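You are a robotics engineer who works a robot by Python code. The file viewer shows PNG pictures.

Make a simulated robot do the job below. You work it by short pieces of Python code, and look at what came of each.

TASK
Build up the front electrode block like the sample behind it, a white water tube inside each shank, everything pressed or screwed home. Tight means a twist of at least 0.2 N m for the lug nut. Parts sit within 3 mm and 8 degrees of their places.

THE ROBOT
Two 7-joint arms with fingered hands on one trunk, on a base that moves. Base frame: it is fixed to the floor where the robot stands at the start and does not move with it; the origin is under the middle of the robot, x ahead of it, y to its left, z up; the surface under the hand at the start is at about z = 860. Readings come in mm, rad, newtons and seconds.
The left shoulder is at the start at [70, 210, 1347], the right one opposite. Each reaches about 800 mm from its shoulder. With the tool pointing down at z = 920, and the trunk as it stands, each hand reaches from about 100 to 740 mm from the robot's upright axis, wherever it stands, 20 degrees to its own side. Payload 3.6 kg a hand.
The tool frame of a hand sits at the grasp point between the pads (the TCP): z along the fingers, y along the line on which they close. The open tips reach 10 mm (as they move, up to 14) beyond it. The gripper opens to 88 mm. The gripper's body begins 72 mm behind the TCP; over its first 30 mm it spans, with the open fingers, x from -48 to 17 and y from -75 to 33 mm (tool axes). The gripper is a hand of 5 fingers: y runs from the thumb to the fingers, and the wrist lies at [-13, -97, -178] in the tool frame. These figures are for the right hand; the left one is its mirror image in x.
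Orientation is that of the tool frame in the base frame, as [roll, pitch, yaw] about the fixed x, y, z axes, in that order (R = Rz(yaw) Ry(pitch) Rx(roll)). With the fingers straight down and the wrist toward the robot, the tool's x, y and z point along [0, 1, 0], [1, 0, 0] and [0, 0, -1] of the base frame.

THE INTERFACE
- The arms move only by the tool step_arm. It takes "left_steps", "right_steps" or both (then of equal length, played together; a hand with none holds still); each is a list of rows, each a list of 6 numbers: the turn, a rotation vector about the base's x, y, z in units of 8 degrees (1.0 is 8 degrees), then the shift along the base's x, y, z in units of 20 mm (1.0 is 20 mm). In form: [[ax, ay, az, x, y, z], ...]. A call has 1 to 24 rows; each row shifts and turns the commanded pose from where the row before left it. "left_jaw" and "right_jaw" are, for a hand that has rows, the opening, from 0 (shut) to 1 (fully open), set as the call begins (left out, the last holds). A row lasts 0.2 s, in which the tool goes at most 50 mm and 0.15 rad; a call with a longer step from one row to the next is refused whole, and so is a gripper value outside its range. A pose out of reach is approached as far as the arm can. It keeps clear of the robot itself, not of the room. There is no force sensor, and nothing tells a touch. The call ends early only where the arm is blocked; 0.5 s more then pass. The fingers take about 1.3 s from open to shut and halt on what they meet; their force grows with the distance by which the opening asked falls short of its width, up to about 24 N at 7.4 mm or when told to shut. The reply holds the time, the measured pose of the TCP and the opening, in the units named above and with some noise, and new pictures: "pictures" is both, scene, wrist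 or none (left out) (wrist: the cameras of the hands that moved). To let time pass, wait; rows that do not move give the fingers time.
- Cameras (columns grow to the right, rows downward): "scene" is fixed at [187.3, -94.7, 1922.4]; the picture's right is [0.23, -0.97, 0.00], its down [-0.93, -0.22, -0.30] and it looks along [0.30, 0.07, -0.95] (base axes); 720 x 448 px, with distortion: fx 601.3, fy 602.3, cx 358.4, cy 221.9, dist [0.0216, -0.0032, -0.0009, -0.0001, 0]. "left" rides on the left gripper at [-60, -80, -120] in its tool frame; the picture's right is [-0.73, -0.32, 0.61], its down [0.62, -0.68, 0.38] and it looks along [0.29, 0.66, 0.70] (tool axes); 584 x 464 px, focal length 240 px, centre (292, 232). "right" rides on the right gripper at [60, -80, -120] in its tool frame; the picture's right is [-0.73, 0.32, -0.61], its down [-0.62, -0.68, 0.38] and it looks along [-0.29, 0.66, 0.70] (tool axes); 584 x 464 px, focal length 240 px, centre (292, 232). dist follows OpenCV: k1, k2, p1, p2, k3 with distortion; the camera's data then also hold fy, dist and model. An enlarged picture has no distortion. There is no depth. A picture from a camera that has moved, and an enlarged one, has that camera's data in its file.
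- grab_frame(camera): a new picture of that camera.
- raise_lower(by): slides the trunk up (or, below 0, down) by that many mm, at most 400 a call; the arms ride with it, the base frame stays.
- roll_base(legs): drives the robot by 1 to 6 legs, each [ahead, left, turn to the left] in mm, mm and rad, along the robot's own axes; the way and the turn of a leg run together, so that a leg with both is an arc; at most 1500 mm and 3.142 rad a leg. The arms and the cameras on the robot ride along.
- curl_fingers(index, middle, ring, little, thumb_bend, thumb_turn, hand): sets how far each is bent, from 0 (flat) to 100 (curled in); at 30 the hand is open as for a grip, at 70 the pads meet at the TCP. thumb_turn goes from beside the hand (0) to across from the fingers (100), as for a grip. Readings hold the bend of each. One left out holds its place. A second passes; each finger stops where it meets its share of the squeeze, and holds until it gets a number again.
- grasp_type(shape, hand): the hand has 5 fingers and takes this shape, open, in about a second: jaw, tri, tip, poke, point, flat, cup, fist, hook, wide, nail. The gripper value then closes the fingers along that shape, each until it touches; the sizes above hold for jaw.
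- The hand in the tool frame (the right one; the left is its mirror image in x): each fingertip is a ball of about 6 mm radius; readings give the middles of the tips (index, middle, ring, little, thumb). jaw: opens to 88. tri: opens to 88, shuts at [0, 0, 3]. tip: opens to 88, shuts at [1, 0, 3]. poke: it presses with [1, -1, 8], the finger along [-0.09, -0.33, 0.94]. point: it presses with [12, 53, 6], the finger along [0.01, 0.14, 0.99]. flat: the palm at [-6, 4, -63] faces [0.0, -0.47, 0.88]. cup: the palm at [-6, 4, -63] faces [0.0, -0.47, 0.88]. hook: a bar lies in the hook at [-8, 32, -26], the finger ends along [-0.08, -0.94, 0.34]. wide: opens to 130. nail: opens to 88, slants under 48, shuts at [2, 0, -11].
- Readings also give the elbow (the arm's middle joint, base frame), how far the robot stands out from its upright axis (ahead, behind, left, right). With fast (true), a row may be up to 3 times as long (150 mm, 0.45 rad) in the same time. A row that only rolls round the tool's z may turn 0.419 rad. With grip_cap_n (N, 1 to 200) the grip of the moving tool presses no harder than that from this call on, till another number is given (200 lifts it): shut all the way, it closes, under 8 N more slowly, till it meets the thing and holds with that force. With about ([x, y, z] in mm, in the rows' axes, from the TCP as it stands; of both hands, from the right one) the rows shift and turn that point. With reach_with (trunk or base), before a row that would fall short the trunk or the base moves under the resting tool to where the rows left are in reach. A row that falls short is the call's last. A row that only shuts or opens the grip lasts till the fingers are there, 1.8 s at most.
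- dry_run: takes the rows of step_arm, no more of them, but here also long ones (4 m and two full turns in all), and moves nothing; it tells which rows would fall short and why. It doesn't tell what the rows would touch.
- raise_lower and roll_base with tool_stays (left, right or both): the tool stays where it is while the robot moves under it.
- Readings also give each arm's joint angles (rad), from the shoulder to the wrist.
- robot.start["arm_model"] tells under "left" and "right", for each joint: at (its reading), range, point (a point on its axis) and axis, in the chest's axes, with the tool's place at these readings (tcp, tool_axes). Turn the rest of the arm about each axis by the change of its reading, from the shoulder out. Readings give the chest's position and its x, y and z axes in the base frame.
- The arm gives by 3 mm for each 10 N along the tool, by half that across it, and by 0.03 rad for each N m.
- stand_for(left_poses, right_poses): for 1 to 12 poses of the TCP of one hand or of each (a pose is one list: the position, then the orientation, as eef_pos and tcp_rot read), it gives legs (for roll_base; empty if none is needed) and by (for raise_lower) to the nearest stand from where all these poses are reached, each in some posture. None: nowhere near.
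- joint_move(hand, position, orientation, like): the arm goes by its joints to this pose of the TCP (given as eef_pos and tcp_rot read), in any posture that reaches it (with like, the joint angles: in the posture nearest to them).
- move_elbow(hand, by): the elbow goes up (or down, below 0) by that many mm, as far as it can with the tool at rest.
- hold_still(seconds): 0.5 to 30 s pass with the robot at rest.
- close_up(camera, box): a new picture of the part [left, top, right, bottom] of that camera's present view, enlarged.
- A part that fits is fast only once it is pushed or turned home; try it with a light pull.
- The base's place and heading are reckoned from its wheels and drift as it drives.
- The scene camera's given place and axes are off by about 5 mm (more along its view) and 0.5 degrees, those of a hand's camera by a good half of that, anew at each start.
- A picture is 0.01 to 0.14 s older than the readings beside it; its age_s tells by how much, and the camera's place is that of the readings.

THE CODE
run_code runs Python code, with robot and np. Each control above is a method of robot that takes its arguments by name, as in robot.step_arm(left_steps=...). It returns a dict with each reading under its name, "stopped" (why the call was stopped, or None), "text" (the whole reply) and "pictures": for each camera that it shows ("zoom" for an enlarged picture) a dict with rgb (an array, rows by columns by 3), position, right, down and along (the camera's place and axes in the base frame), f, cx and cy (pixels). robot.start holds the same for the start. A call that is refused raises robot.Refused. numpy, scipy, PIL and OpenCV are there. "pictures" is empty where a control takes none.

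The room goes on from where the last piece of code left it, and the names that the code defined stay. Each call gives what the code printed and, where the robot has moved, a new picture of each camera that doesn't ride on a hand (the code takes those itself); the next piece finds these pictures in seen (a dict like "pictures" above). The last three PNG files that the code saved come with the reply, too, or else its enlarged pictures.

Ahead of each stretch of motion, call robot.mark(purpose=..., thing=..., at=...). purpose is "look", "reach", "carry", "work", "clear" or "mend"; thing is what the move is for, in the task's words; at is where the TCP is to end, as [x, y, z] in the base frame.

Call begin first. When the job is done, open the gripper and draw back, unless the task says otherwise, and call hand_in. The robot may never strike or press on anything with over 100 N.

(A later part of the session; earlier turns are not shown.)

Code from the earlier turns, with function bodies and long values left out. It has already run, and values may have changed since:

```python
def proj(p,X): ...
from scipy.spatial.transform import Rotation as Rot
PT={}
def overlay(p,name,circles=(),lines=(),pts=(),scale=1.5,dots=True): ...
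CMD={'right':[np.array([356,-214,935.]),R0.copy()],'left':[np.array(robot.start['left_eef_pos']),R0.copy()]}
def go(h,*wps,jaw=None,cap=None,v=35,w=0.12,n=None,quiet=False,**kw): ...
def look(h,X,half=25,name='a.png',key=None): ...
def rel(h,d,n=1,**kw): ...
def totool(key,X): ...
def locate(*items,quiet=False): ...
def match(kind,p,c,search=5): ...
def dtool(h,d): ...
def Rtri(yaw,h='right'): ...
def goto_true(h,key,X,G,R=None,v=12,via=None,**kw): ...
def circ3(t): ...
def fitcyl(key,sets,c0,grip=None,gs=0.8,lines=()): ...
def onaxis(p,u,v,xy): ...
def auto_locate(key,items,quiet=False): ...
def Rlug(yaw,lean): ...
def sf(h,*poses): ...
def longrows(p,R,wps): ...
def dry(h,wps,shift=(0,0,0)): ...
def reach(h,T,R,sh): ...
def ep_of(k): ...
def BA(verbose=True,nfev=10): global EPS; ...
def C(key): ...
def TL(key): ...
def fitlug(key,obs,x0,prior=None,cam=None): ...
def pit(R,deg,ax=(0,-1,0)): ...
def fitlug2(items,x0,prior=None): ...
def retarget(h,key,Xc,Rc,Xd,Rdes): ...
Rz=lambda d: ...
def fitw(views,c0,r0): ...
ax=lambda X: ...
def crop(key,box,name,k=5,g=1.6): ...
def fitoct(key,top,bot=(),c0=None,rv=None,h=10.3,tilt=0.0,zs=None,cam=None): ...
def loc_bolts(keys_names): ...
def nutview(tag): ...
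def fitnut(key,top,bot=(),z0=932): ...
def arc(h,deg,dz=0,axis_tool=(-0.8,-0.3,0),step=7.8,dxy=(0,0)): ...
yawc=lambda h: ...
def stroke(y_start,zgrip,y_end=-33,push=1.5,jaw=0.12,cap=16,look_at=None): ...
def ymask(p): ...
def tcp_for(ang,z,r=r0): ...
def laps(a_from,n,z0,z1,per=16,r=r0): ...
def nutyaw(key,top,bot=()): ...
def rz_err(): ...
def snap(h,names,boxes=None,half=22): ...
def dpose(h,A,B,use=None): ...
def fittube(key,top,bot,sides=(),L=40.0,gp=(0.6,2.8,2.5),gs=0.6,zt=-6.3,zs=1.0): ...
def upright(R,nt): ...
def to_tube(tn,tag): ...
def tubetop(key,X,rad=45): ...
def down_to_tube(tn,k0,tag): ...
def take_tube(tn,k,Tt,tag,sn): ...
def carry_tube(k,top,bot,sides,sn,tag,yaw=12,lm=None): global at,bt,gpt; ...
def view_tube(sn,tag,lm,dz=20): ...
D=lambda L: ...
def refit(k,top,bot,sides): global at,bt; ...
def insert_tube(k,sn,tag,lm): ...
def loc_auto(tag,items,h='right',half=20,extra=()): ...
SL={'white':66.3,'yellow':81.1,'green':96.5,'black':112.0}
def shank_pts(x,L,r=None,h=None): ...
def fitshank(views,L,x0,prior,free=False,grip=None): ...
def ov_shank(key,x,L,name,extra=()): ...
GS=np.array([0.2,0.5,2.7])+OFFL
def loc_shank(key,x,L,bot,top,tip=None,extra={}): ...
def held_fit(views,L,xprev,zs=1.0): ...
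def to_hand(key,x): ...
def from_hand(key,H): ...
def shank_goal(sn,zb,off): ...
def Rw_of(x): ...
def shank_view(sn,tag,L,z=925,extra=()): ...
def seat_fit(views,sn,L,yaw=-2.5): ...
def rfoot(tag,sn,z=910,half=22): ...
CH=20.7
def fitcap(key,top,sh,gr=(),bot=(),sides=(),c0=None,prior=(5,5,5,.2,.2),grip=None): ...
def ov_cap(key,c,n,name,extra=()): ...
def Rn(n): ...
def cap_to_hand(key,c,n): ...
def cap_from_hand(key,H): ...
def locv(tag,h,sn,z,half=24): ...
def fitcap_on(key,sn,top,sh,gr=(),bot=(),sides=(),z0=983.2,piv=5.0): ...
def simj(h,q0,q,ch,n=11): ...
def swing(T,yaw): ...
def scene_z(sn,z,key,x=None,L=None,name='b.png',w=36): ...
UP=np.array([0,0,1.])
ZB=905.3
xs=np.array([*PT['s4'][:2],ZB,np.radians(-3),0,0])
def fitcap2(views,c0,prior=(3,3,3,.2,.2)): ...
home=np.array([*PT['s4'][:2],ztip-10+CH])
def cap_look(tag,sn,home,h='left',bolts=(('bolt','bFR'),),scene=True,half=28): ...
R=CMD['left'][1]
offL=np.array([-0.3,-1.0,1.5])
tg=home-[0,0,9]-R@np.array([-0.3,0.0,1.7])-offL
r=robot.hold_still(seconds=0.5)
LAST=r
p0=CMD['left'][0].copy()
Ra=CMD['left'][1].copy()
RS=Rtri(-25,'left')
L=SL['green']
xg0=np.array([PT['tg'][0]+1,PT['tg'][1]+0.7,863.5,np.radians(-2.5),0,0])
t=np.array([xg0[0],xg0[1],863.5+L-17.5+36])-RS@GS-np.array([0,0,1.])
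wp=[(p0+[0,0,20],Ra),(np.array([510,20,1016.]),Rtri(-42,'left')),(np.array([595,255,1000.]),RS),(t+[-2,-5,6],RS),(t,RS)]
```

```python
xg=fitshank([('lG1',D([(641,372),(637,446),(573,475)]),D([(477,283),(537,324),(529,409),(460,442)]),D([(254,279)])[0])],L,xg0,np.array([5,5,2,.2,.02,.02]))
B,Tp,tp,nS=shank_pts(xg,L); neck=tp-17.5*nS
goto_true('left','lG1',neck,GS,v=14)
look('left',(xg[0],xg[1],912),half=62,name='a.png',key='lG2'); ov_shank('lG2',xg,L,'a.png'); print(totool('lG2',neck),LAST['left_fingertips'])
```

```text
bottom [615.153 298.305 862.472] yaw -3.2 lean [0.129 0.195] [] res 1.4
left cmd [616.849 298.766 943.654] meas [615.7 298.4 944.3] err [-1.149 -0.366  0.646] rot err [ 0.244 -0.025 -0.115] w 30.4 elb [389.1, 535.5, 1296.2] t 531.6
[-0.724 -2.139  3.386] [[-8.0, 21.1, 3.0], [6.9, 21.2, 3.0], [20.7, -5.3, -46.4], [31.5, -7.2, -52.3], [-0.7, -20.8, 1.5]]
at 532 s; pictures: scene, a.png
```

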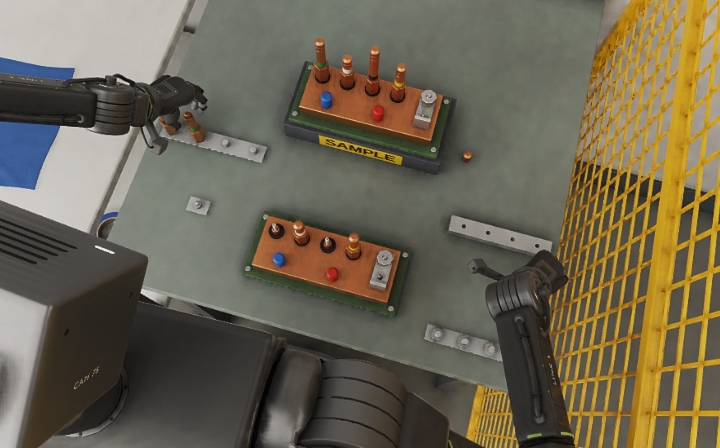

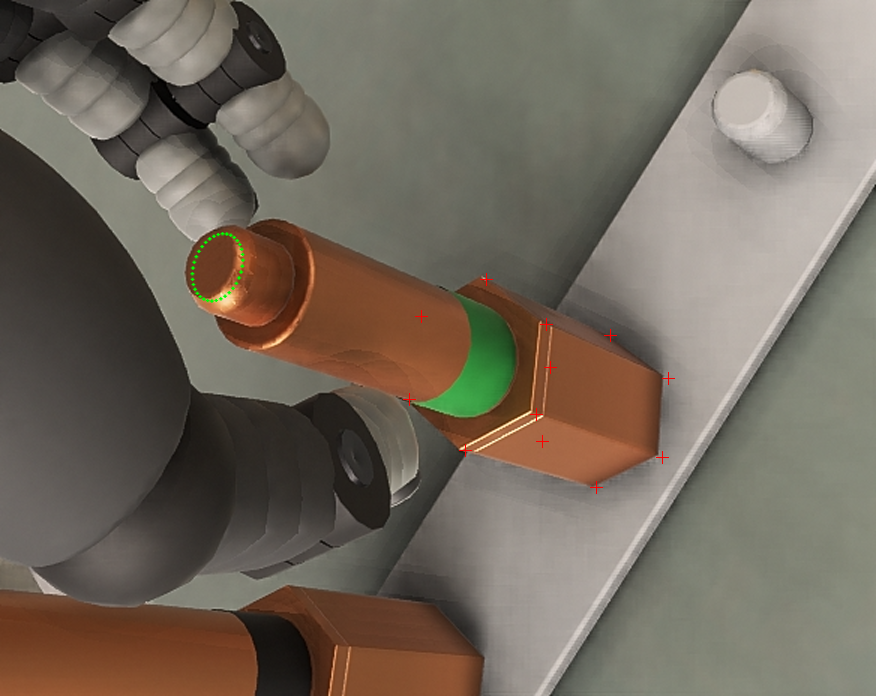

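```python
loc_shank('lG2',xg,L,D([(662,376),(658,455),(593,486)]),D([(479,278),(541,321),(532,411),(460,448)]),tip=D([(214,264)])[0])
print(totool('lG2',neck))
goto_true('left','lG2',neck,GS,n=1,jaw=0.07,cap=14); print(LAST['left_fingertips'])
robot.mark(purpose='carry',thing='green shank to the left-hand socket',at=[457,98,986])
rel('left',[0,0,32],n=4); print(LAST['left_fingertips'])
look('left',(xg[0],xg[1],944),half=62,name='a.png',key='lG3'); x3=xg+[0,0,32,0,0,0]; ov_shank('lG3',x3,L,'a.png')
```

```text
view shift [-0.899 -0.11  -0.026] max res 1.6 TCP [616.53  298.115 944.914]
[-0.241 -1.372  3.4  ]
left cmd [616.436 299.227 941.868] meas [616.1 300.4 943.3] err [-0.336  1.173  1.432] rot err [ 0.244 -0.025 -0.115] w 18.9 elb [388.8, 535.1, 1294.4] t 532.3
[[-7.4, 13.5, 3.0], [6.3, 12.7, 2.2], [20.7, -5.3, -46.4], [31.5, -7.2, -52.3], [0.4, -12.8, 2.2]]
left cmd [616.436 299.227 973.868] meas [616.7 297.1 975.3] err [ 0.264 -2.127  1.432] rot err [ 0.292  0.078 -0.167] w 11.3 elb [383.7, 545.7, 1315.6] t 533.6
[[-7.4, 13.5, 3.0], [8.3, 7.0, 1.6], [20.1, -4.9, -55.5], [30.5, -5.4, -59.2], [-0.5, -8.5, 1.4]]
at 534 s; pictures: scene, a.png
```

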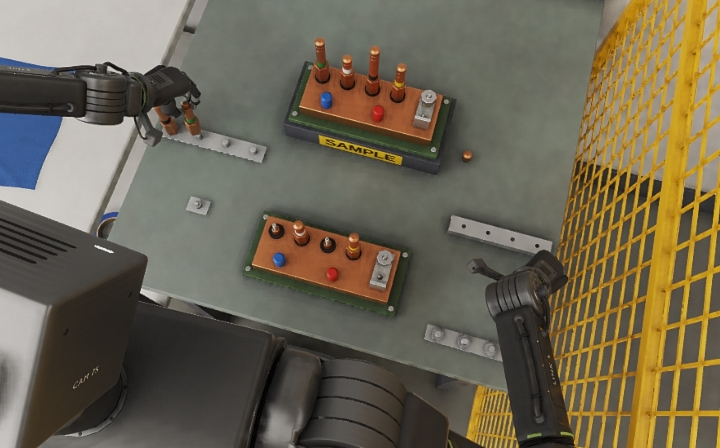

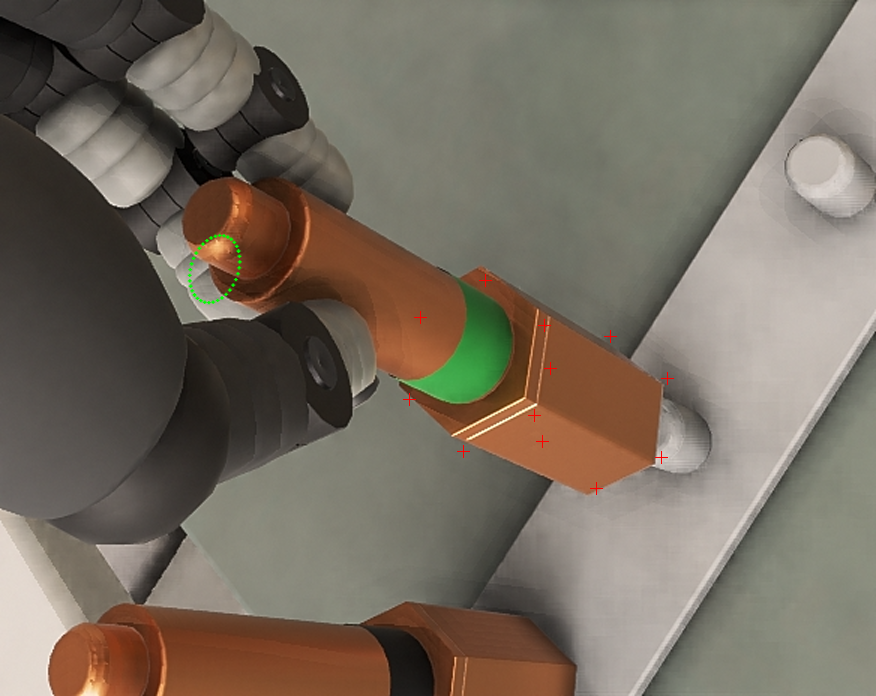

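```python
v3=('lG3',D([(663,385),(655,463),(586,493)]),D([(481,267),(539,310),(526,398),(452,436)]),D([(209,209)])[0])
x3=fitshank([v3],L,x3,np.array([6,6,2,.2,.2,.2])); HS=to_hand('lG3',x3); print(HS[0], totool('lG3',shank_pts(x3,L)[2]-17.5*shank_pts(x3,L)[3]))
ov_shank('lG3',x3,L,'a.png')
PT['gtmp']=np.array([xg[0],xg[1],940]); scene_z('gtmp',945,'sG3',name='b.png',w=40); ov_shank('sG3',x3,L,'b.png')
```

```text
bottom [614.432 299.434 896.655] yaw -2.9 lean [ 2.678 -3.624] [] res 1.1
[-2.757 -5.012 79.854] [-2.246  2.58   1.221]
at 534 s; pictures: a.png, b.png
```

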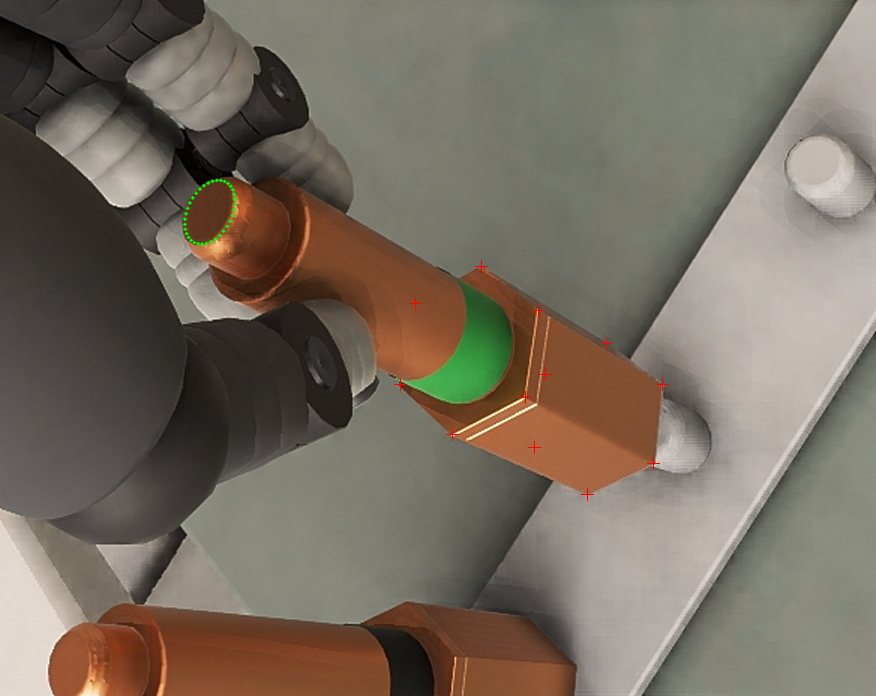

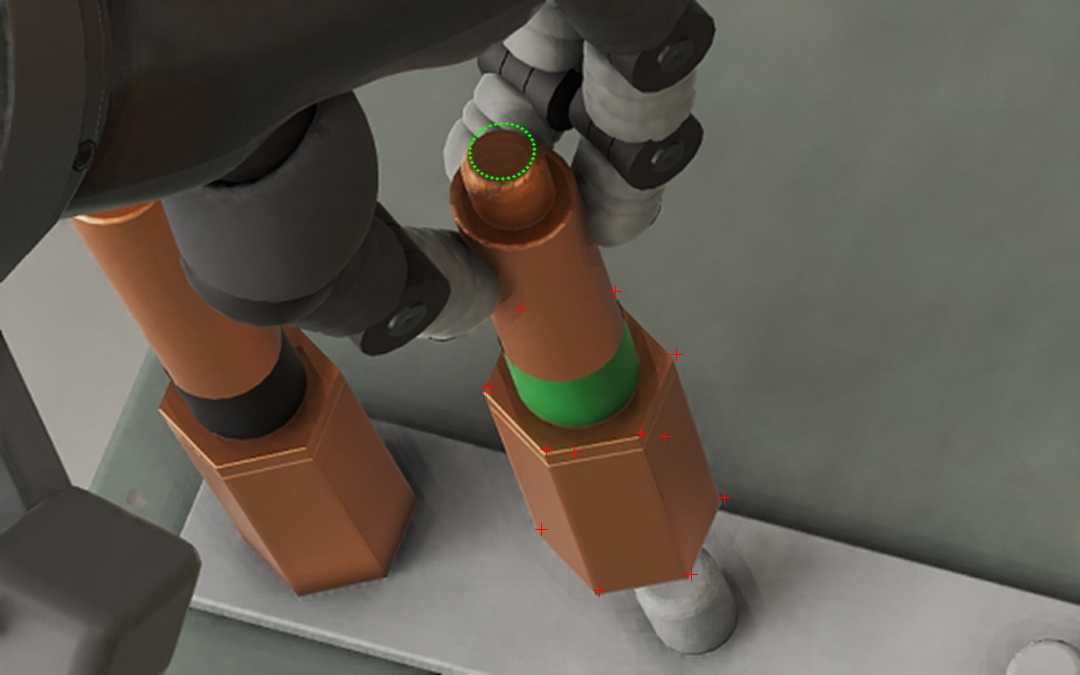

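```python
t,Rd=shank_goal('s1',949,np.array([0,0,1.]))
p0=CMD['left'][0].copy()
wp=[(np.array([590,260,1005.]),Rd),(np.array([490,130,t[2]+5]),Rd),(t,Rd)]
print(t,dry('left',wp+[(t-[0,0,50],Rd)]))
go('left',*wp,v=28); print(LAST['left_fingertips'],LAST['left_joint angles'])
look('left',(*PT['s1'][:2],972),half=70,name='a.png',key='lG4')
loc_auto('G4',[('bolt','bFL'),('bolt','bFR'),('bolt','bBR')],h='left')
x4=from_hand('lG4',HS); print(x4[:3],np.degrees(x4[3:])); ov_shank('lG4',x4,L,'a.png',extra=[(PT['u1'],3),(PT['s1']-[0,0,15],13.85),((*PT['s2'][:2],ZB+56.3+CH),3.5),(home,3.5),(PT['u3'],3)])
scene_z('s1',960,'sG4',x4,L,name='b.png',w=40)
```

```text
[ 455.669  101.457 1027.982] ['every row is in reach']
left cmd [ 455.669  101.457 1027.982] meas [ 452.9   97.9 1029.8] err [-2.769 -3.557  1.818] rot err [-0.184 -0.063  0.009] w 8.7 elb [471.3, 403.5, 1305.9] t 536.4
[[-7.6, 11.9, 4.5], [8.3, 7.0, 1.6], [21.3, -3.7, -54.9], [30.5, -5.4, -59.2], [-0.2, -9.7, 2.4]] [1.471, 0.356, -2.117, 2.36, 0.321, -1.414, 1.873]
[('bFL', 0.88, [-1.5, 0.7]), ('bFR', 0.16, [5.1, 6.0]), ('bBR', 0.31, [0.3, 3.5])]
view shift [ 1.45  -0.696  0.089] max res 0.2 TCP [ 454.616   96.661 1030.202]
[456.215  93.366 950.228] [-2.474 -0.102 -0.062]
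at 536 s; pictures: scene, a.png, b.png
```

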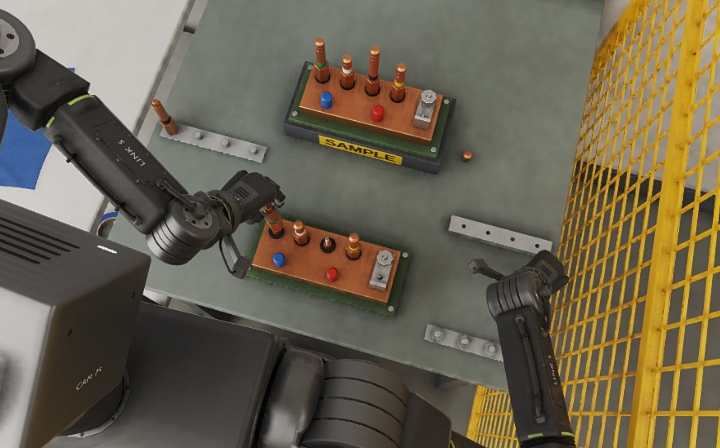

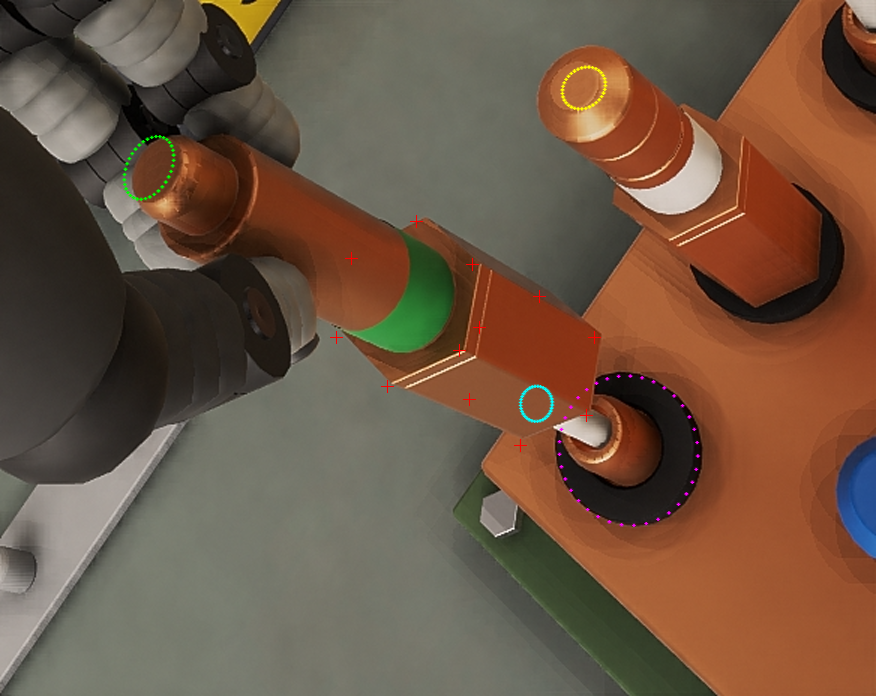

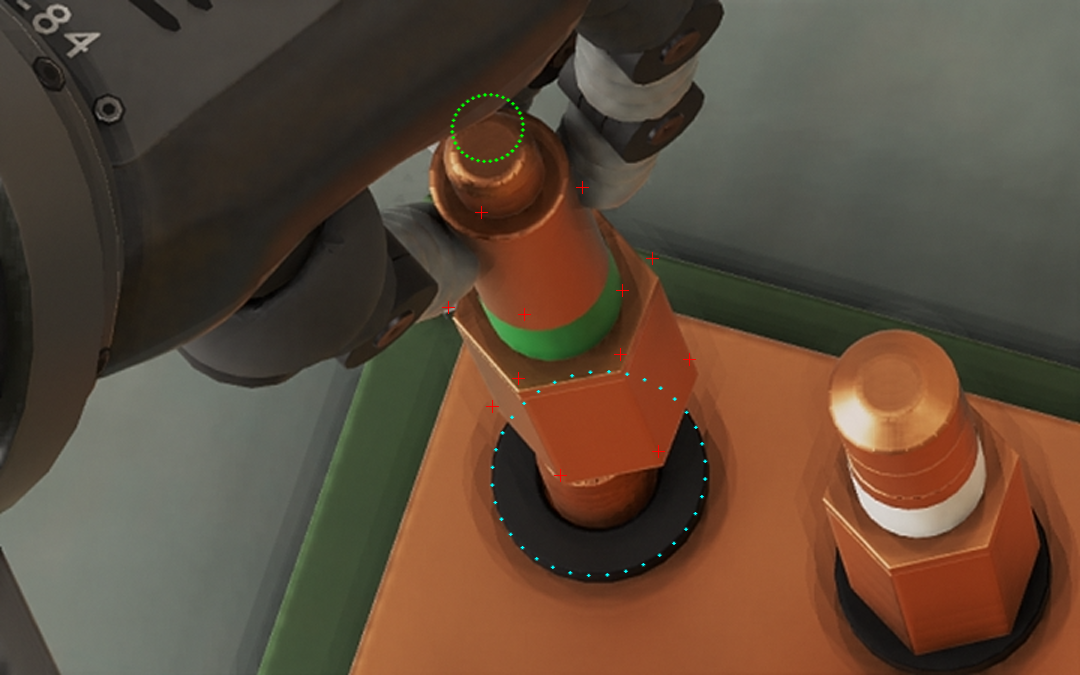

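```python
locate(('lG4',{'s2top':D([(584,88)])[0]} if False else {tuple([*PT['s2'][:2],ZB+56.3+CH]):D([(585,88)])[0]}),('lG4_bFL',{'bFL':proj(C('lG4_bFL'),match('bolt',C('lG4_bFL'),PT['bFL'],search=4)[0])}))
v4=('lG4',D([(601,334),(591,413),(524,438)]),D([(426,218),(481,264),(466,351),(391,383)]),D([(152,167)])[0])
s4v=('sG4',D([(563,482),(663,466),(697,376)]),D([(455,316),(520,391),(622,371),(658,278)]),D([(489,143)])[0])
x4c=fitshank([v4,s4v],L,x4,np.array([6,6,3,.2,.1,.1])); HS=to_hand('lG4',x4c); print(HS[0])
t,Rd=retarget('left','lG4',x4c[:3],Rw_of(x4c),[*PT['s1'][:2],943.5],Rz(-2.5))
print(t-CMD['left'][0],np.degrees(Rot.from_matrix(Rd@CMD['left'][1].T).as_rotvec()))
go('left',(t,Rd),n=3); print(LAST['left_fingertips'])
look('left',(*PT['s1'][:2],968),half=70,name='a.png',key='lG5')
loc_auto('G5',[('bolt','bFL')],h='left')
x5=from_hand('lG5',HS); print(x5[:3],np.degrees(x5[3:])); ov_shank('lG5',x5,L,'a.png',extra=[(PT['u1'],3),(PT['s1']-[0,0,15],13.85),((*PT['s2'][:2],ZB+56.3+CH),3.5)])
scene_z('s1',960,'sG5',x5,L,name='b.png',w=40)
```

```text
view shift [ 1.528 -0.663  0.181] max res 0.3 TCP [ 454.693   96.693 1030.294]
bottom [454.684  91.682 952.261] yaw -5.6 lean [-0.69  0.55] [] res 1.5
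[-4.973 -5.567 77.836]
[ 3.2    5.917 -8.723] [0.531 0.704 3.146]
left cmd [ 458.869  107.375 1019.259] meas [ 457.9  104.4 1020. ] err [-0.969 -2.975  0.741] rot err [ 0.09  -0.053  0.079] w 8.2 elb [471.9, 397.3, 1308.9] t 537.6
[[-6.9, 11.3, 4.3], [8.3, 7.0, 1.6], [21.3, -3.7, -54.9], [30.5, -5.4, -59.2], [0.1, -10.3, 2.1]]
[('bFL', 0.88, [-0.4, 1.0])]
view shift [ 0.414 -0.929 -0.146] max res 0.2 TCP [ 459.425  103.777 1020.599]
[458.614  99.75  942.514] [-2.483  0.206  0.073]
at 538 s; pictures: scene, a.png, b.png
```

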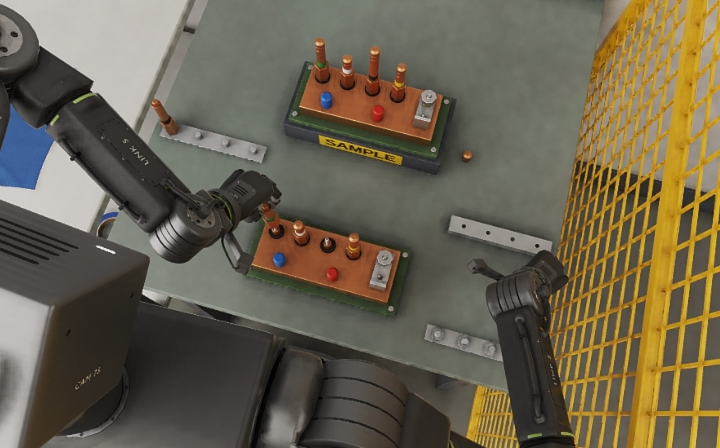

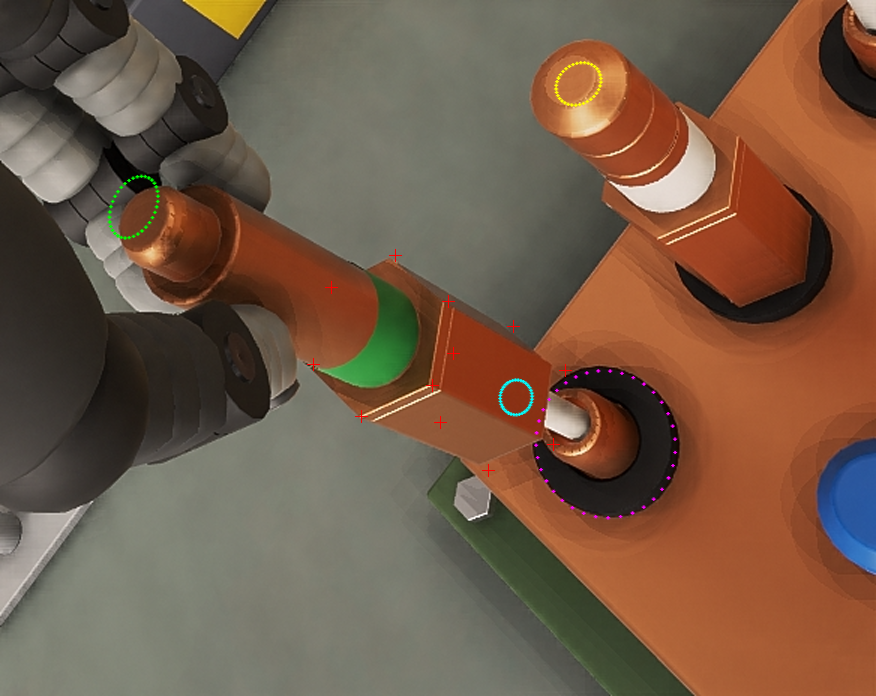

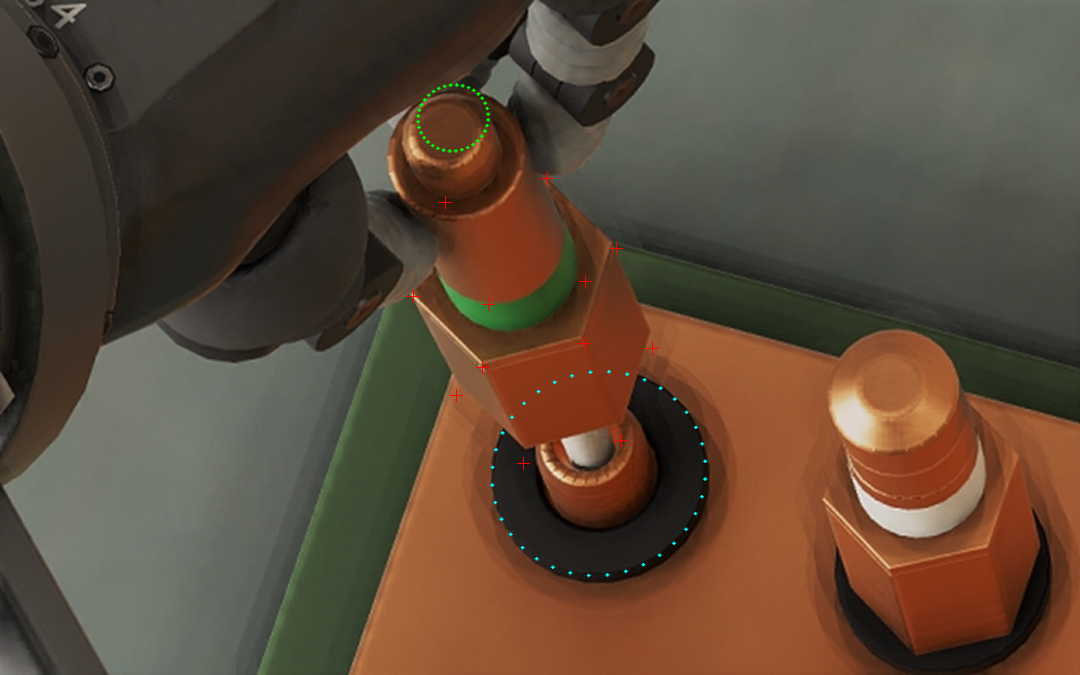

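```python
v5=('lG5',D([(551,364),(542,438),(478,463)]),D([(390,259),(444,302),(430,387),(358,416)]),D([(141,215)])[0])
s5v=('sG5',D([(526,449),(624,423),(650,331)]),D([(414,296),(483,363),(581,338),(612,243)]),D([(451,122)])[0])
x5c=fitshank([v5,s5v],L,x5,np.array([6,6,3,.2,.1,.1]))
x5l=fitshank([v5],L,x5,np.array([6,6,.5,.2,.1,.1]))
x5s=fitshank([s5v],L,x5,np.array([6,6,.5,.2,.1,.1]))
r=robot.hold_still(seconds=0.5); LAST=r; print(r['left_fingertips'],r['left_eef_pos'])
look('left',(*PT['s1'][:2],968),half=70,name='a.png',key='lG6')
loc_auto('G6',[('bolt','bFL')],h='left')
ov_shank('lG6',x5c,L,'a.png',extra=[(PT['u1'],3),(PT['s1']-[0,0,15],13.85),((*PT['s2'][:2],ZB+56.3+CH),3.5)])
scene_z('s1',960,'sG6',x5c,L,name='b.png',w=40)
```

```text
bottom [460.769 100.361 942.603] yaw -1.7 lean [-2.212 -0.424] [] res 2.4
bottom [461.249 100.421 942.443] yaw -1.9 lean [-2.671 -0.377] [] res 1.4
bottom [460.528 100.402 942.488] yaw -1.1 lean [-1.84  -0.495] [] res 1.7
[[-6.9, 11.3, 4.3], [6.9, 7.0, 3.2], [21.3, -3.7, -54.9], [30.5, -5.4, -59.2], [-0.3, -10.8, 2.2]] [457.2, 103.8, 1020.0]
[('bFL', 0.88, [-0.4, 1.2])]
view shift [ 0.42  -1.112 -0.186] max res 0.2 TCP [ 459.416  103.594 1020.645]
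at 538 s; pictures: scene, a.png, b.png
```

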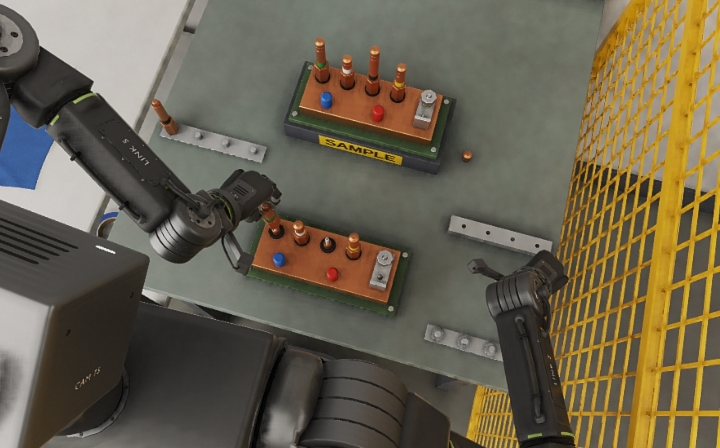

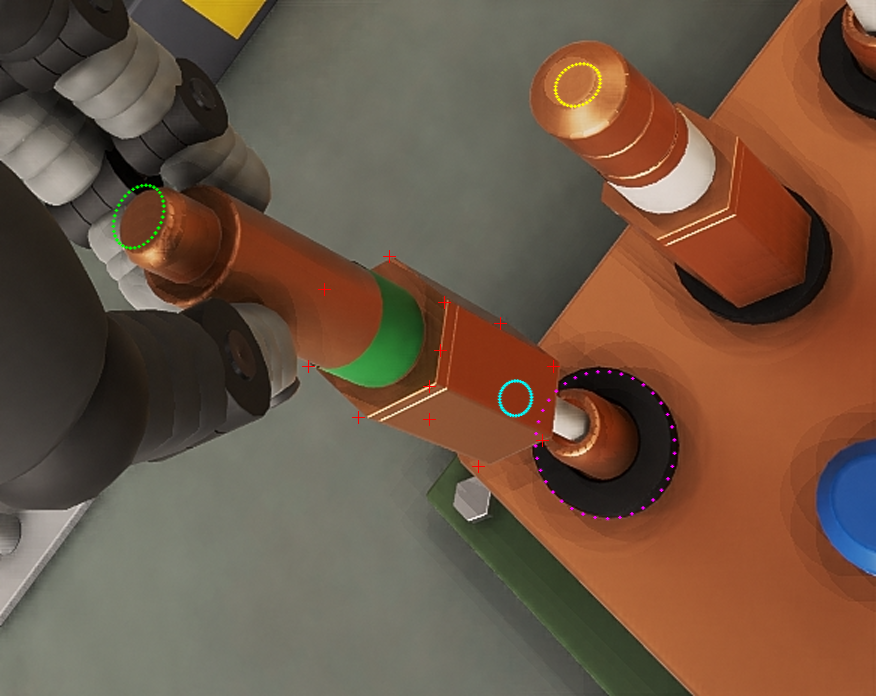

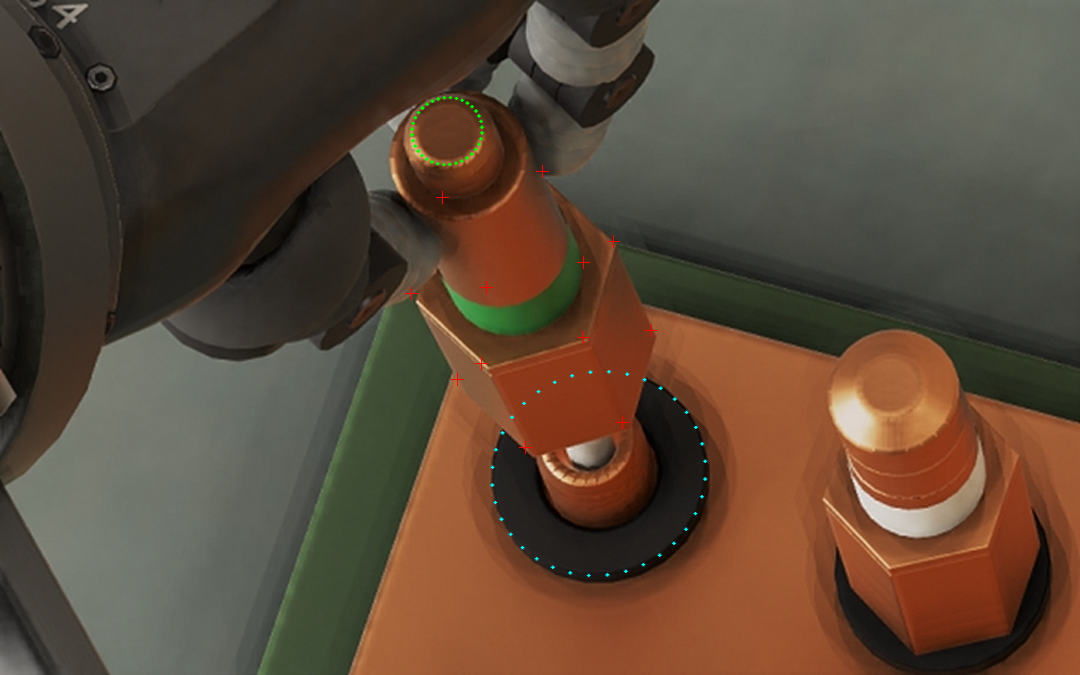

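```python
v6=('lG6',D([(560,362),(552,436),(488,462)]),D([(393,258),(449,301),(438,388),(366,418)]),D([(144,218)])[0])
s6v=('sG6',D([(535,457),(631,430),(655,337)]),D([(417,300),(491,369),(586,340),(616,245)]),D([(452,126)])[0])
x6c=fitshank([v6,s6v],L,x5c,np.array([6,6,1,.2,.1,.1])); HS=to_hand('lG6',x6c)
B,Tp,tp,nS=shank_pts(x6c,L); nk=tp-17.5*nS; print(nk)
mid=0.5*(nk+x6c[:3])
d=np.array([*(PT['s1'][:2]-mid[:2]),0]); print(d)
p0=CMD['left'][0].copy(); Rd=Rz(-2.5-np.degrees(x6c[3]))@CMD['left'][1]
go('left',(p0+d+[0,0,-3],Rd),(p0+d+[0,0,922.5-x6c[2]],Rd),v=6,n=5); print(LAST['left_fingertips'])
look('left',(*PT['s1'][:2],955),half=64,name='a.png',key='lG7')
loc_auto('G7',[('bolt','bFL')],h='left')
x7=from_hand('lG7',HS); print(x7[:3],np.degrees(x7[3:])); ov_shank('lG7',x7,L,'a.png',extra=[(PT['s1']-[0,0,15],13.85),((*PT['s2'][:2],ZB+56.3+CH),3.5)])
scene_z('s1',950,'sG7',x7,L,name='b.png',w=40)
```

```text
bottom [460.145  99.466 941.572] yaw -0.3 lean [-1.602  0.188] [] res 1.7
[ 457.936   99.725 1020.541]
[-1.861 -1.292  0.   ]
left cmd [ 457.008  106.083 1000.188] meas [455.5 106.4 999.1] err [-1.508  0.317 -1.088] rot err [ 0.157  0.101 -0.181] w 6.6 elb [471.6, 399.2, 1297.2] t 540.7
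[[-6.8, 13.6, 3.8], [6.9, 7.0, 3.2], [21.5, -3.7, -55.0], [30.5, -5.4, -59.2], [-1.1, -10.7, 3.3]]
[('bFL', 0.88, [-0.9, -0.2])]
view shift [0.853 0.155 0.17 ] max res 0.1 TCP [ 457.669  105.514 1000.757]
[458.123 101.305 921.686] [-2.765 -0.296 -1.523]
at 541 s; pictures: scene, a.png, b.png
```

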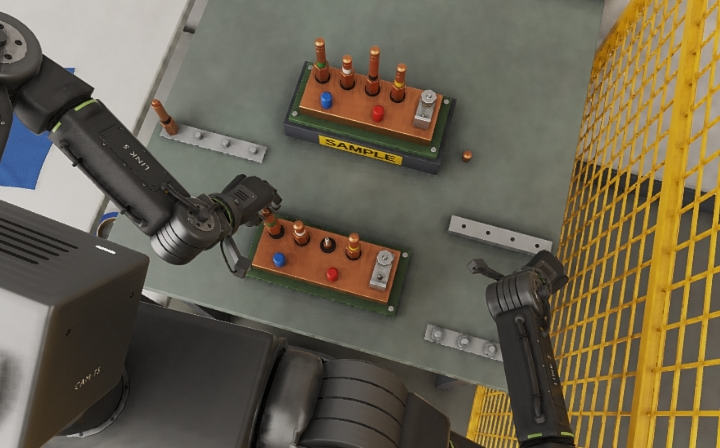

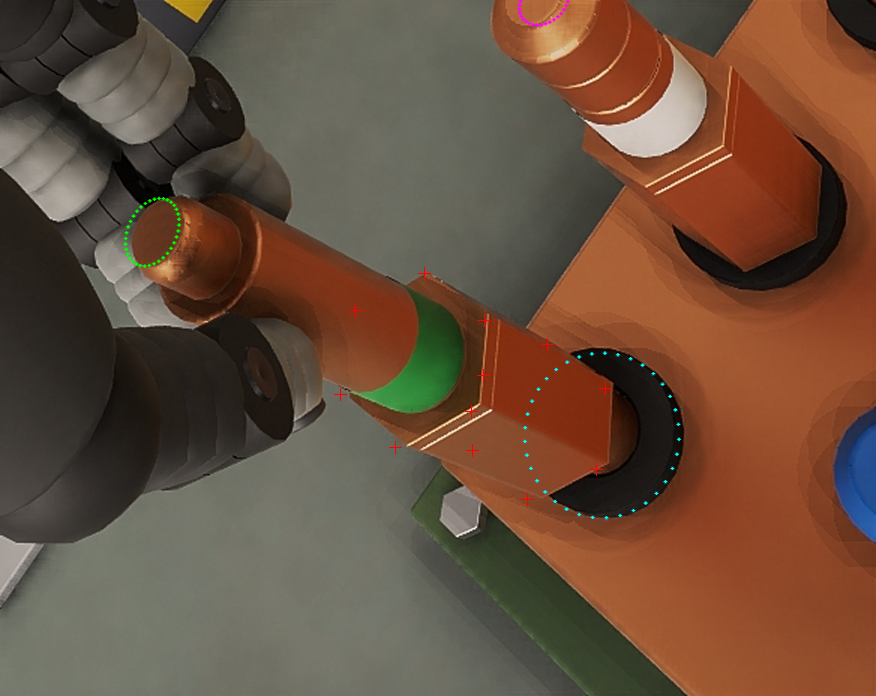

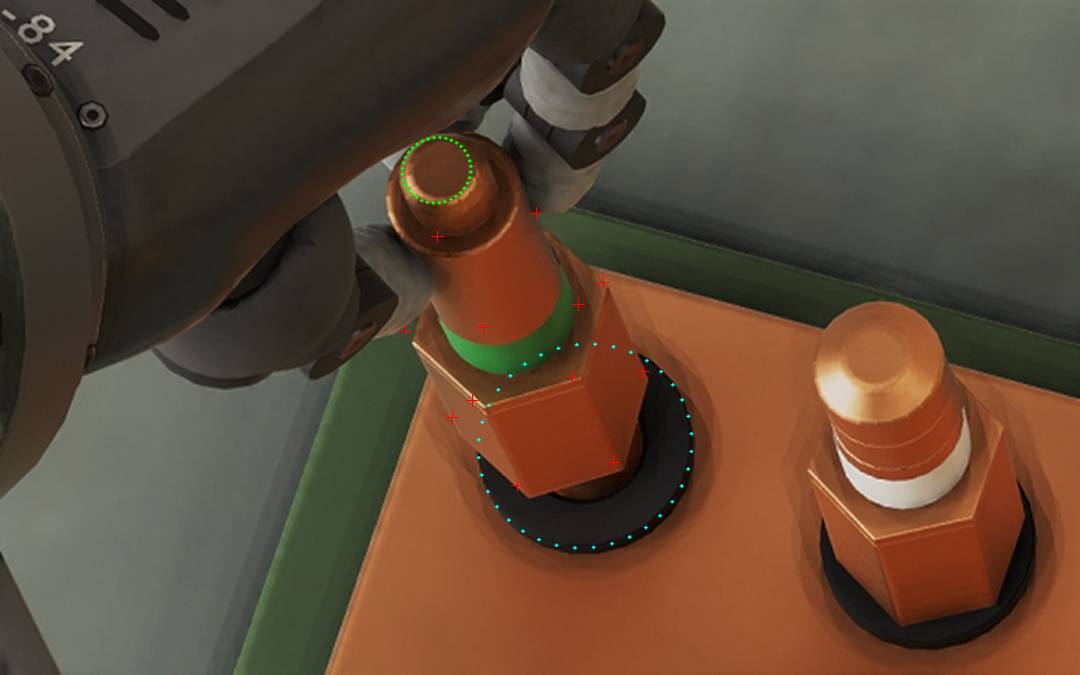

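```python
v7=('lG7',D([(613,384),(608,463),(540,497)]),D([(424,274),(488,314),(481,406),(408,445)]),D([(155,231)])[0])
s7v=('sG7',D([(528,497),(622,470),(646,377)]),D([(414,341),(487,408),(579,380),(608,287)]),D([(439,170)])[0])
x7c=fitshank([v7,s7v],L,x7,np.array([6,6,1,.2,.1,.1])); HS=to_hand('lG7',x7c)
B,Tp,tp,nS=shank_pts(x7c,L); nk=tp-17.5*nS; print(nk)
d=np.array([*(PT['s1'][:2]-x7c[:2]),0]); print(d)
p0=CMD['left'][0].copy(); Rd=Rz(-2.5-np.degrees(x7c[3]))@CMD['left'][1]
T=TL('lG7')[0]; dR=Rd@CMD['left'][1].T; corrT=dR@(T-nk)-(T-nk)
go('left',(p0+d+corrT,Rd),n=2); print(LAST['left_fingertips'])
look('left',(*PT['s1'][:2],955),half=64,name='a.png',key='lG8')
loc_auto('G8',[('bolt','bFL')],h='left')
x8=from_hand('lG8',HS); print(x8[:3],np.degrees(x8[3:])); ov_shank('lG8',x8,L,'a.png',extra=[(PT['s1']-[0,0,15],13.85),((*PT['s2'][:2],ZB+56.3+CH),3.5)])
scene_z('s1',950,'sG8',x8,L,name='b.png',w=40)
```

```text
bottom [456.974 100.256 921.519] yaw 0.2 lean [-0.833  0.706] [] res 2.1
[ 455.825  101.229 1000.504]
[ 0.206 -1.952  0.   ]
left cmd [ 457.415  104.039 1000.188] meas [ 456.4  104.7 1001. ] err [-1.015  0.661  0.812] rot err [-0.043  0.195 -0.225] w 8.5 elb [470.7, 403.6, 1301.8] t 541.7
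[[-7.2, 11.8, 3.8], [8.1, 8.2, 3.2], [21.1, -5.7, -52.2], [30.9, -6.1, -57.3], [-0.2, -9.7, 1.9]]
[('bFL', 0.87, [-0.4, 0.7])]
view shift [ 0.405 -0.666 -0.063] max res 0.1 TCP [ 457.781  103.674 1001.029]
[456.884  98.185 921.808] [-2.441 -0.938 -0.828]
at 542 s; pictures: scene, a.png, b.png
```

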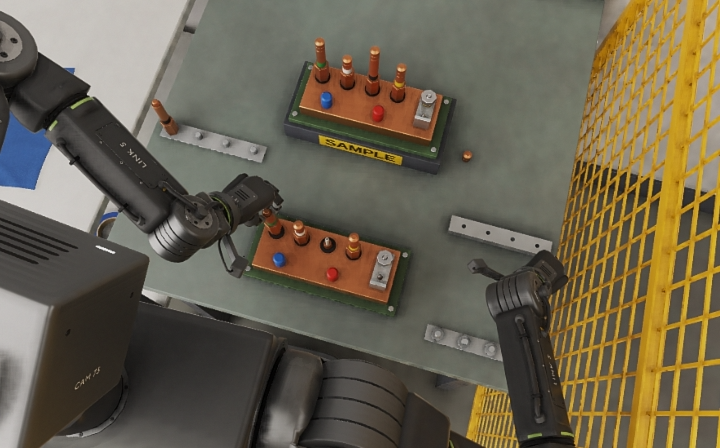

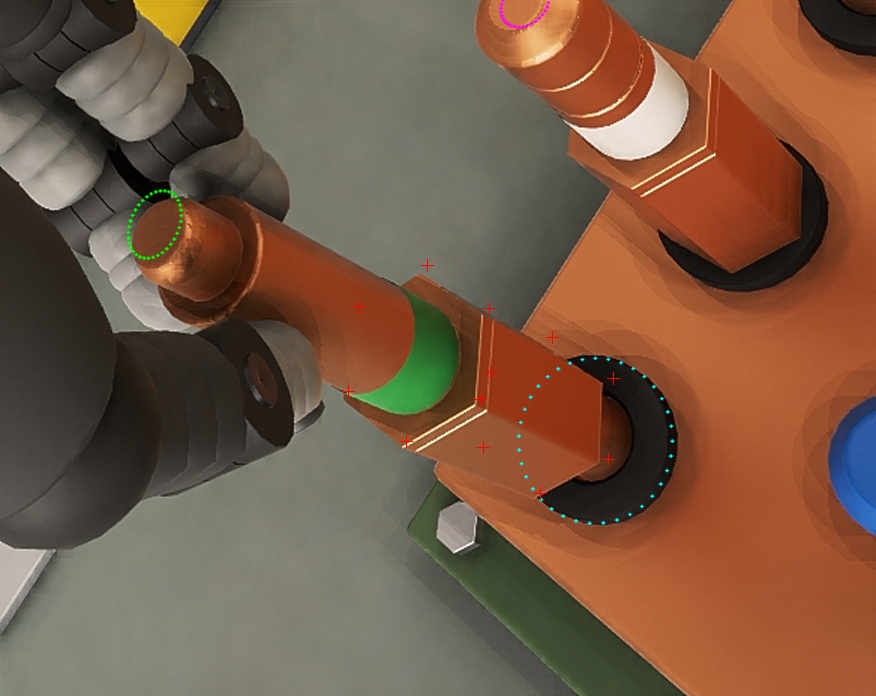

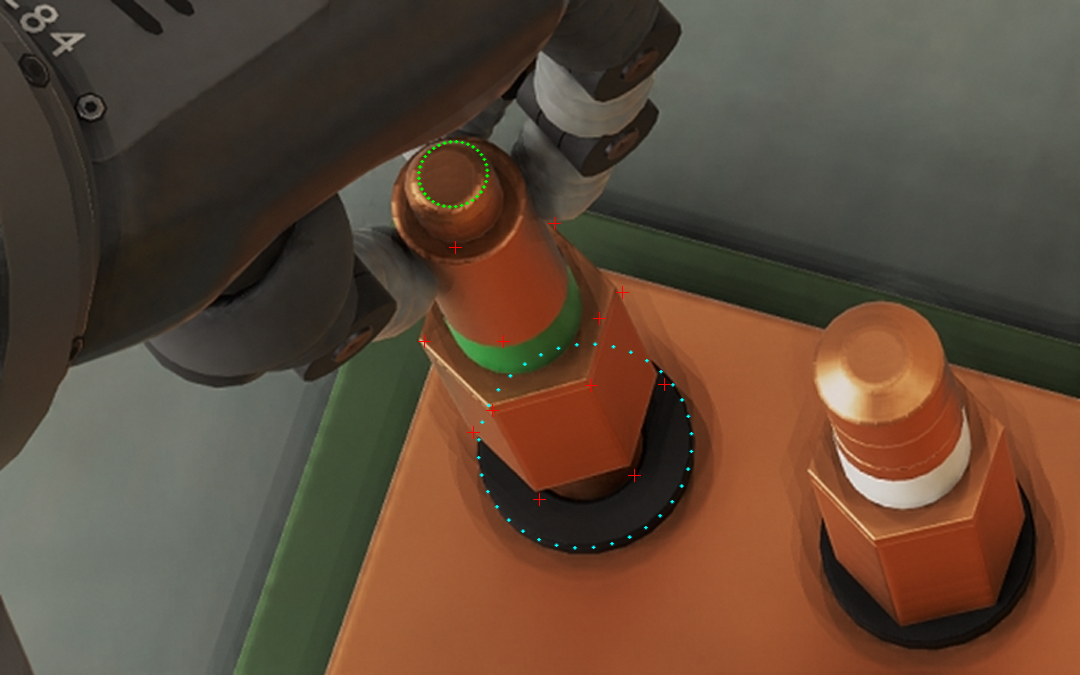

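```python
v8=('lG8',D([(602,383),(598,461),(532,498)]),D([(419,275),(482,315),(476,405),(402,447)]),D([(155,232)])[0])
s8v=('sG8',D([(535,491),(629,466),(656,374)]),D([(420,336),(491,405),(586,377),(616,286)]),D([(446,175)])[0])
x8c=fitshank([v8,s8v],L,x8,np.array([6,6,1,.2,.1,.1])); HS=to_hand('lG8',x8c)
d=np.array([*(PT['s1'][:2]-x8c[:2]),0]); print(d)
p0=CMD['left'][0].copy()
go('left',p0+d+[0,0,-1],p0+d+[0,0,-10],v=3,n=4); print(LAST['left_fingertips'])
look('left',(*PT['s1'][:2],948),half=64,name='a.png',key='lG9')
loc_auto('G9',[('bolt','bFL')],h='left')
x9=from_hand('lG9',HS); print(x9[:3],np.degrees(x9[3:])); ov_shank('lG9',x9,L,'a.png',extra=[(PT['s1']-[0,0,15],13.85),((*PT['s2'][:2],ZB+56.3+CH),3.5)])
scene_z('s1',945,'sG9',x9,L,name='b.png',w=40)
```

```text
bottom [458.168  99.613 921.142] yaw -1.3 lean [-1.553  0.599] [] res 1.6
[-0.988 -1.31   0.   ]
left cmd [456.426 102.729 990.188] meas [455.9 103.1 991. ] err [-0.526  0.371  0.812] rot err [ 0.111  0.119 -0.052] w 6.6 elb [469.1, 397.0, 1295.4] t 543.1
[[-7.9, 12.7, 3.5], [8.2, 6.7, 3.6], [20.8, -3.9, -54.2], [31.8, -4.9, -58.6], [-1.0, -10.5, 2.8]]
[('bFL', 0.88, [0.2, 0.8])]
view shift [-0.162 -0.736 -0.181] max res 0.1 TCP [457.825 102.677 991.304]
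[457.979  98.723 911.41 ] [-1.176 -0.519 -1.379]
at 543 s; pictures: scene, a.png, b.png
```

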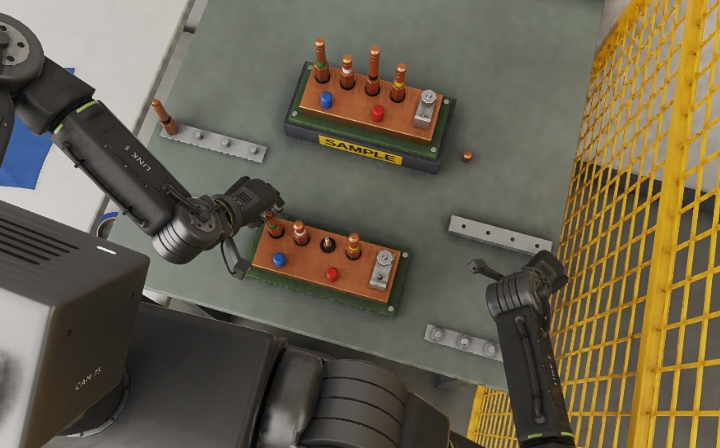

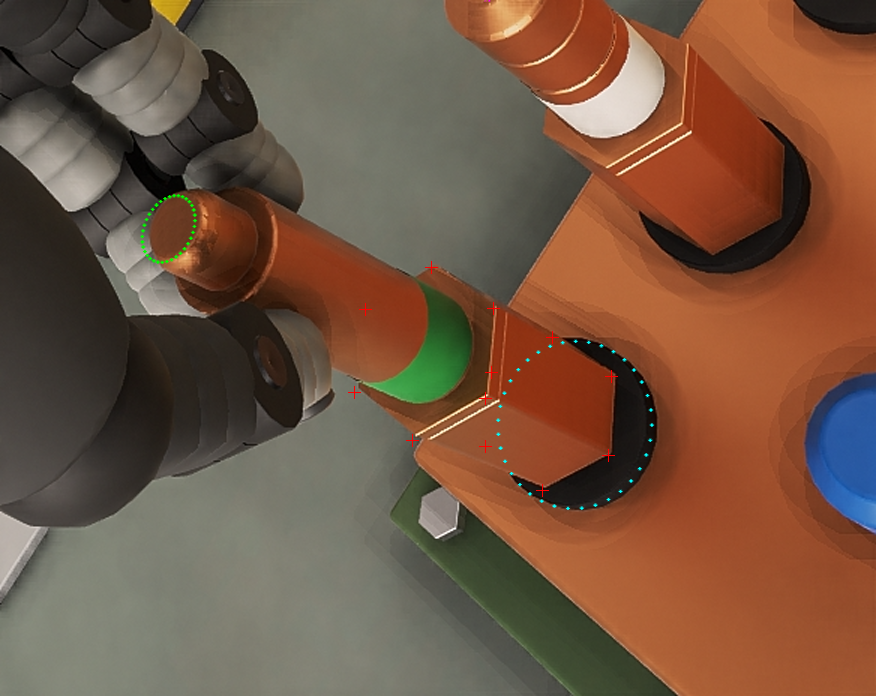

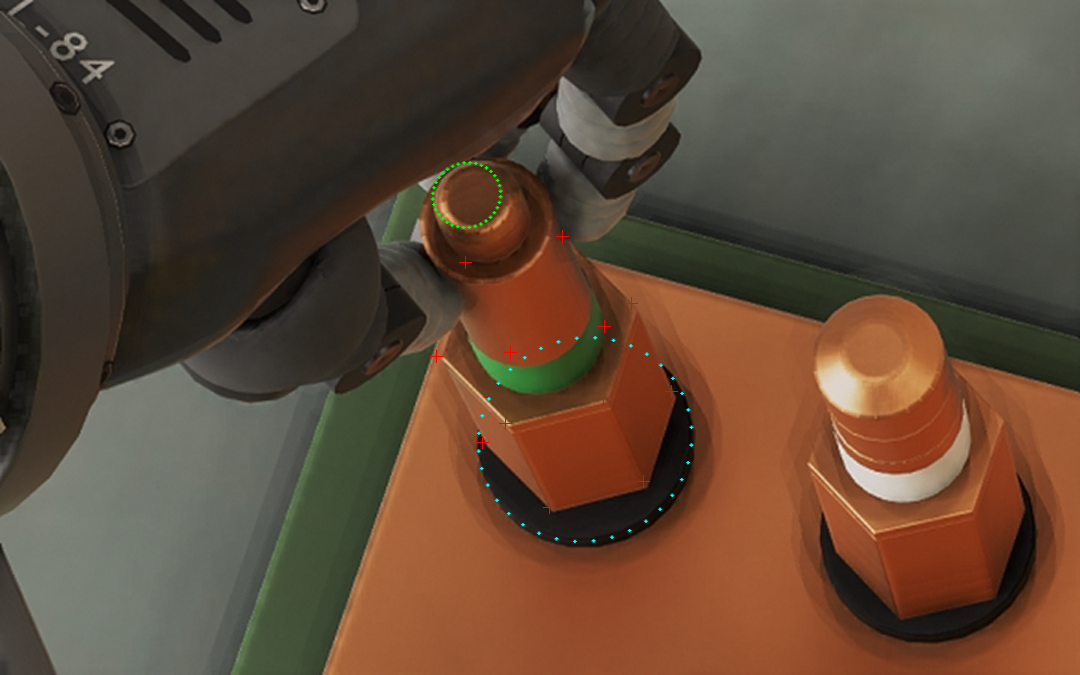

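```python
robot.mark(purpose='work',thing='press the green shank home',at=[458.5,102.3,984])
rel('left',[0.9,-0.4,-10],n=4); print(LAST['left_fingertips'])
look('left',(*PT['s1'][:2],945),half=64,name='a.png',key='lG10')
loc_auto('G10',[('bolt','bFL')],h='left')
x10=from_hand('lG10',HS); print(x10[:3],np.degrees(x10[3:]))
xsg=np.array([*PT['s1'][:2],ZB,np.radians(-2.0),0,0]); xw=np.array([*PT['s2'][:2],ZB,np.radians(-2.5),0,0])
B,Tp,tp,_=shank_pts(xsg,L); B2,Tp2,_,_=shank_pts(xw,66.3)
overlay(C('lG10'),'a.png',pts=list(B)+list(Tp)+list(B2)+list(Tp2),circles=[(tp,4)])
scene_z('s1',945,'sG10',xsg,L,name='b.png',w=40)
```

```text
left cmd [457.326 102.329 980.188] meas [456.6 101.9 983.8] err [-0.726 -0.429  3.612] rot err [-0.068  0.016 -0.054] w 6.3 elb [468.7, 402.5, 1285.3] t 544.5
[[-7.0, 11.7, 3.0], [8.2, 6.7, 3.6], [21.4, -4.1, -53.8], [31.8, -4.9, -58.6], [-1.0, -10.5, 2.8]]
[('bFL', 0.87, [-0.6, 0.0])]
view shift [ 0.574 -0.023  0.092] max res 0.1 TCP [459.206 101.42  984.217]
[459.467  97.466 904.324] [-1.161 -0.518 -1.455]
at 545 s; pictures: scene, a.png, b.png
```

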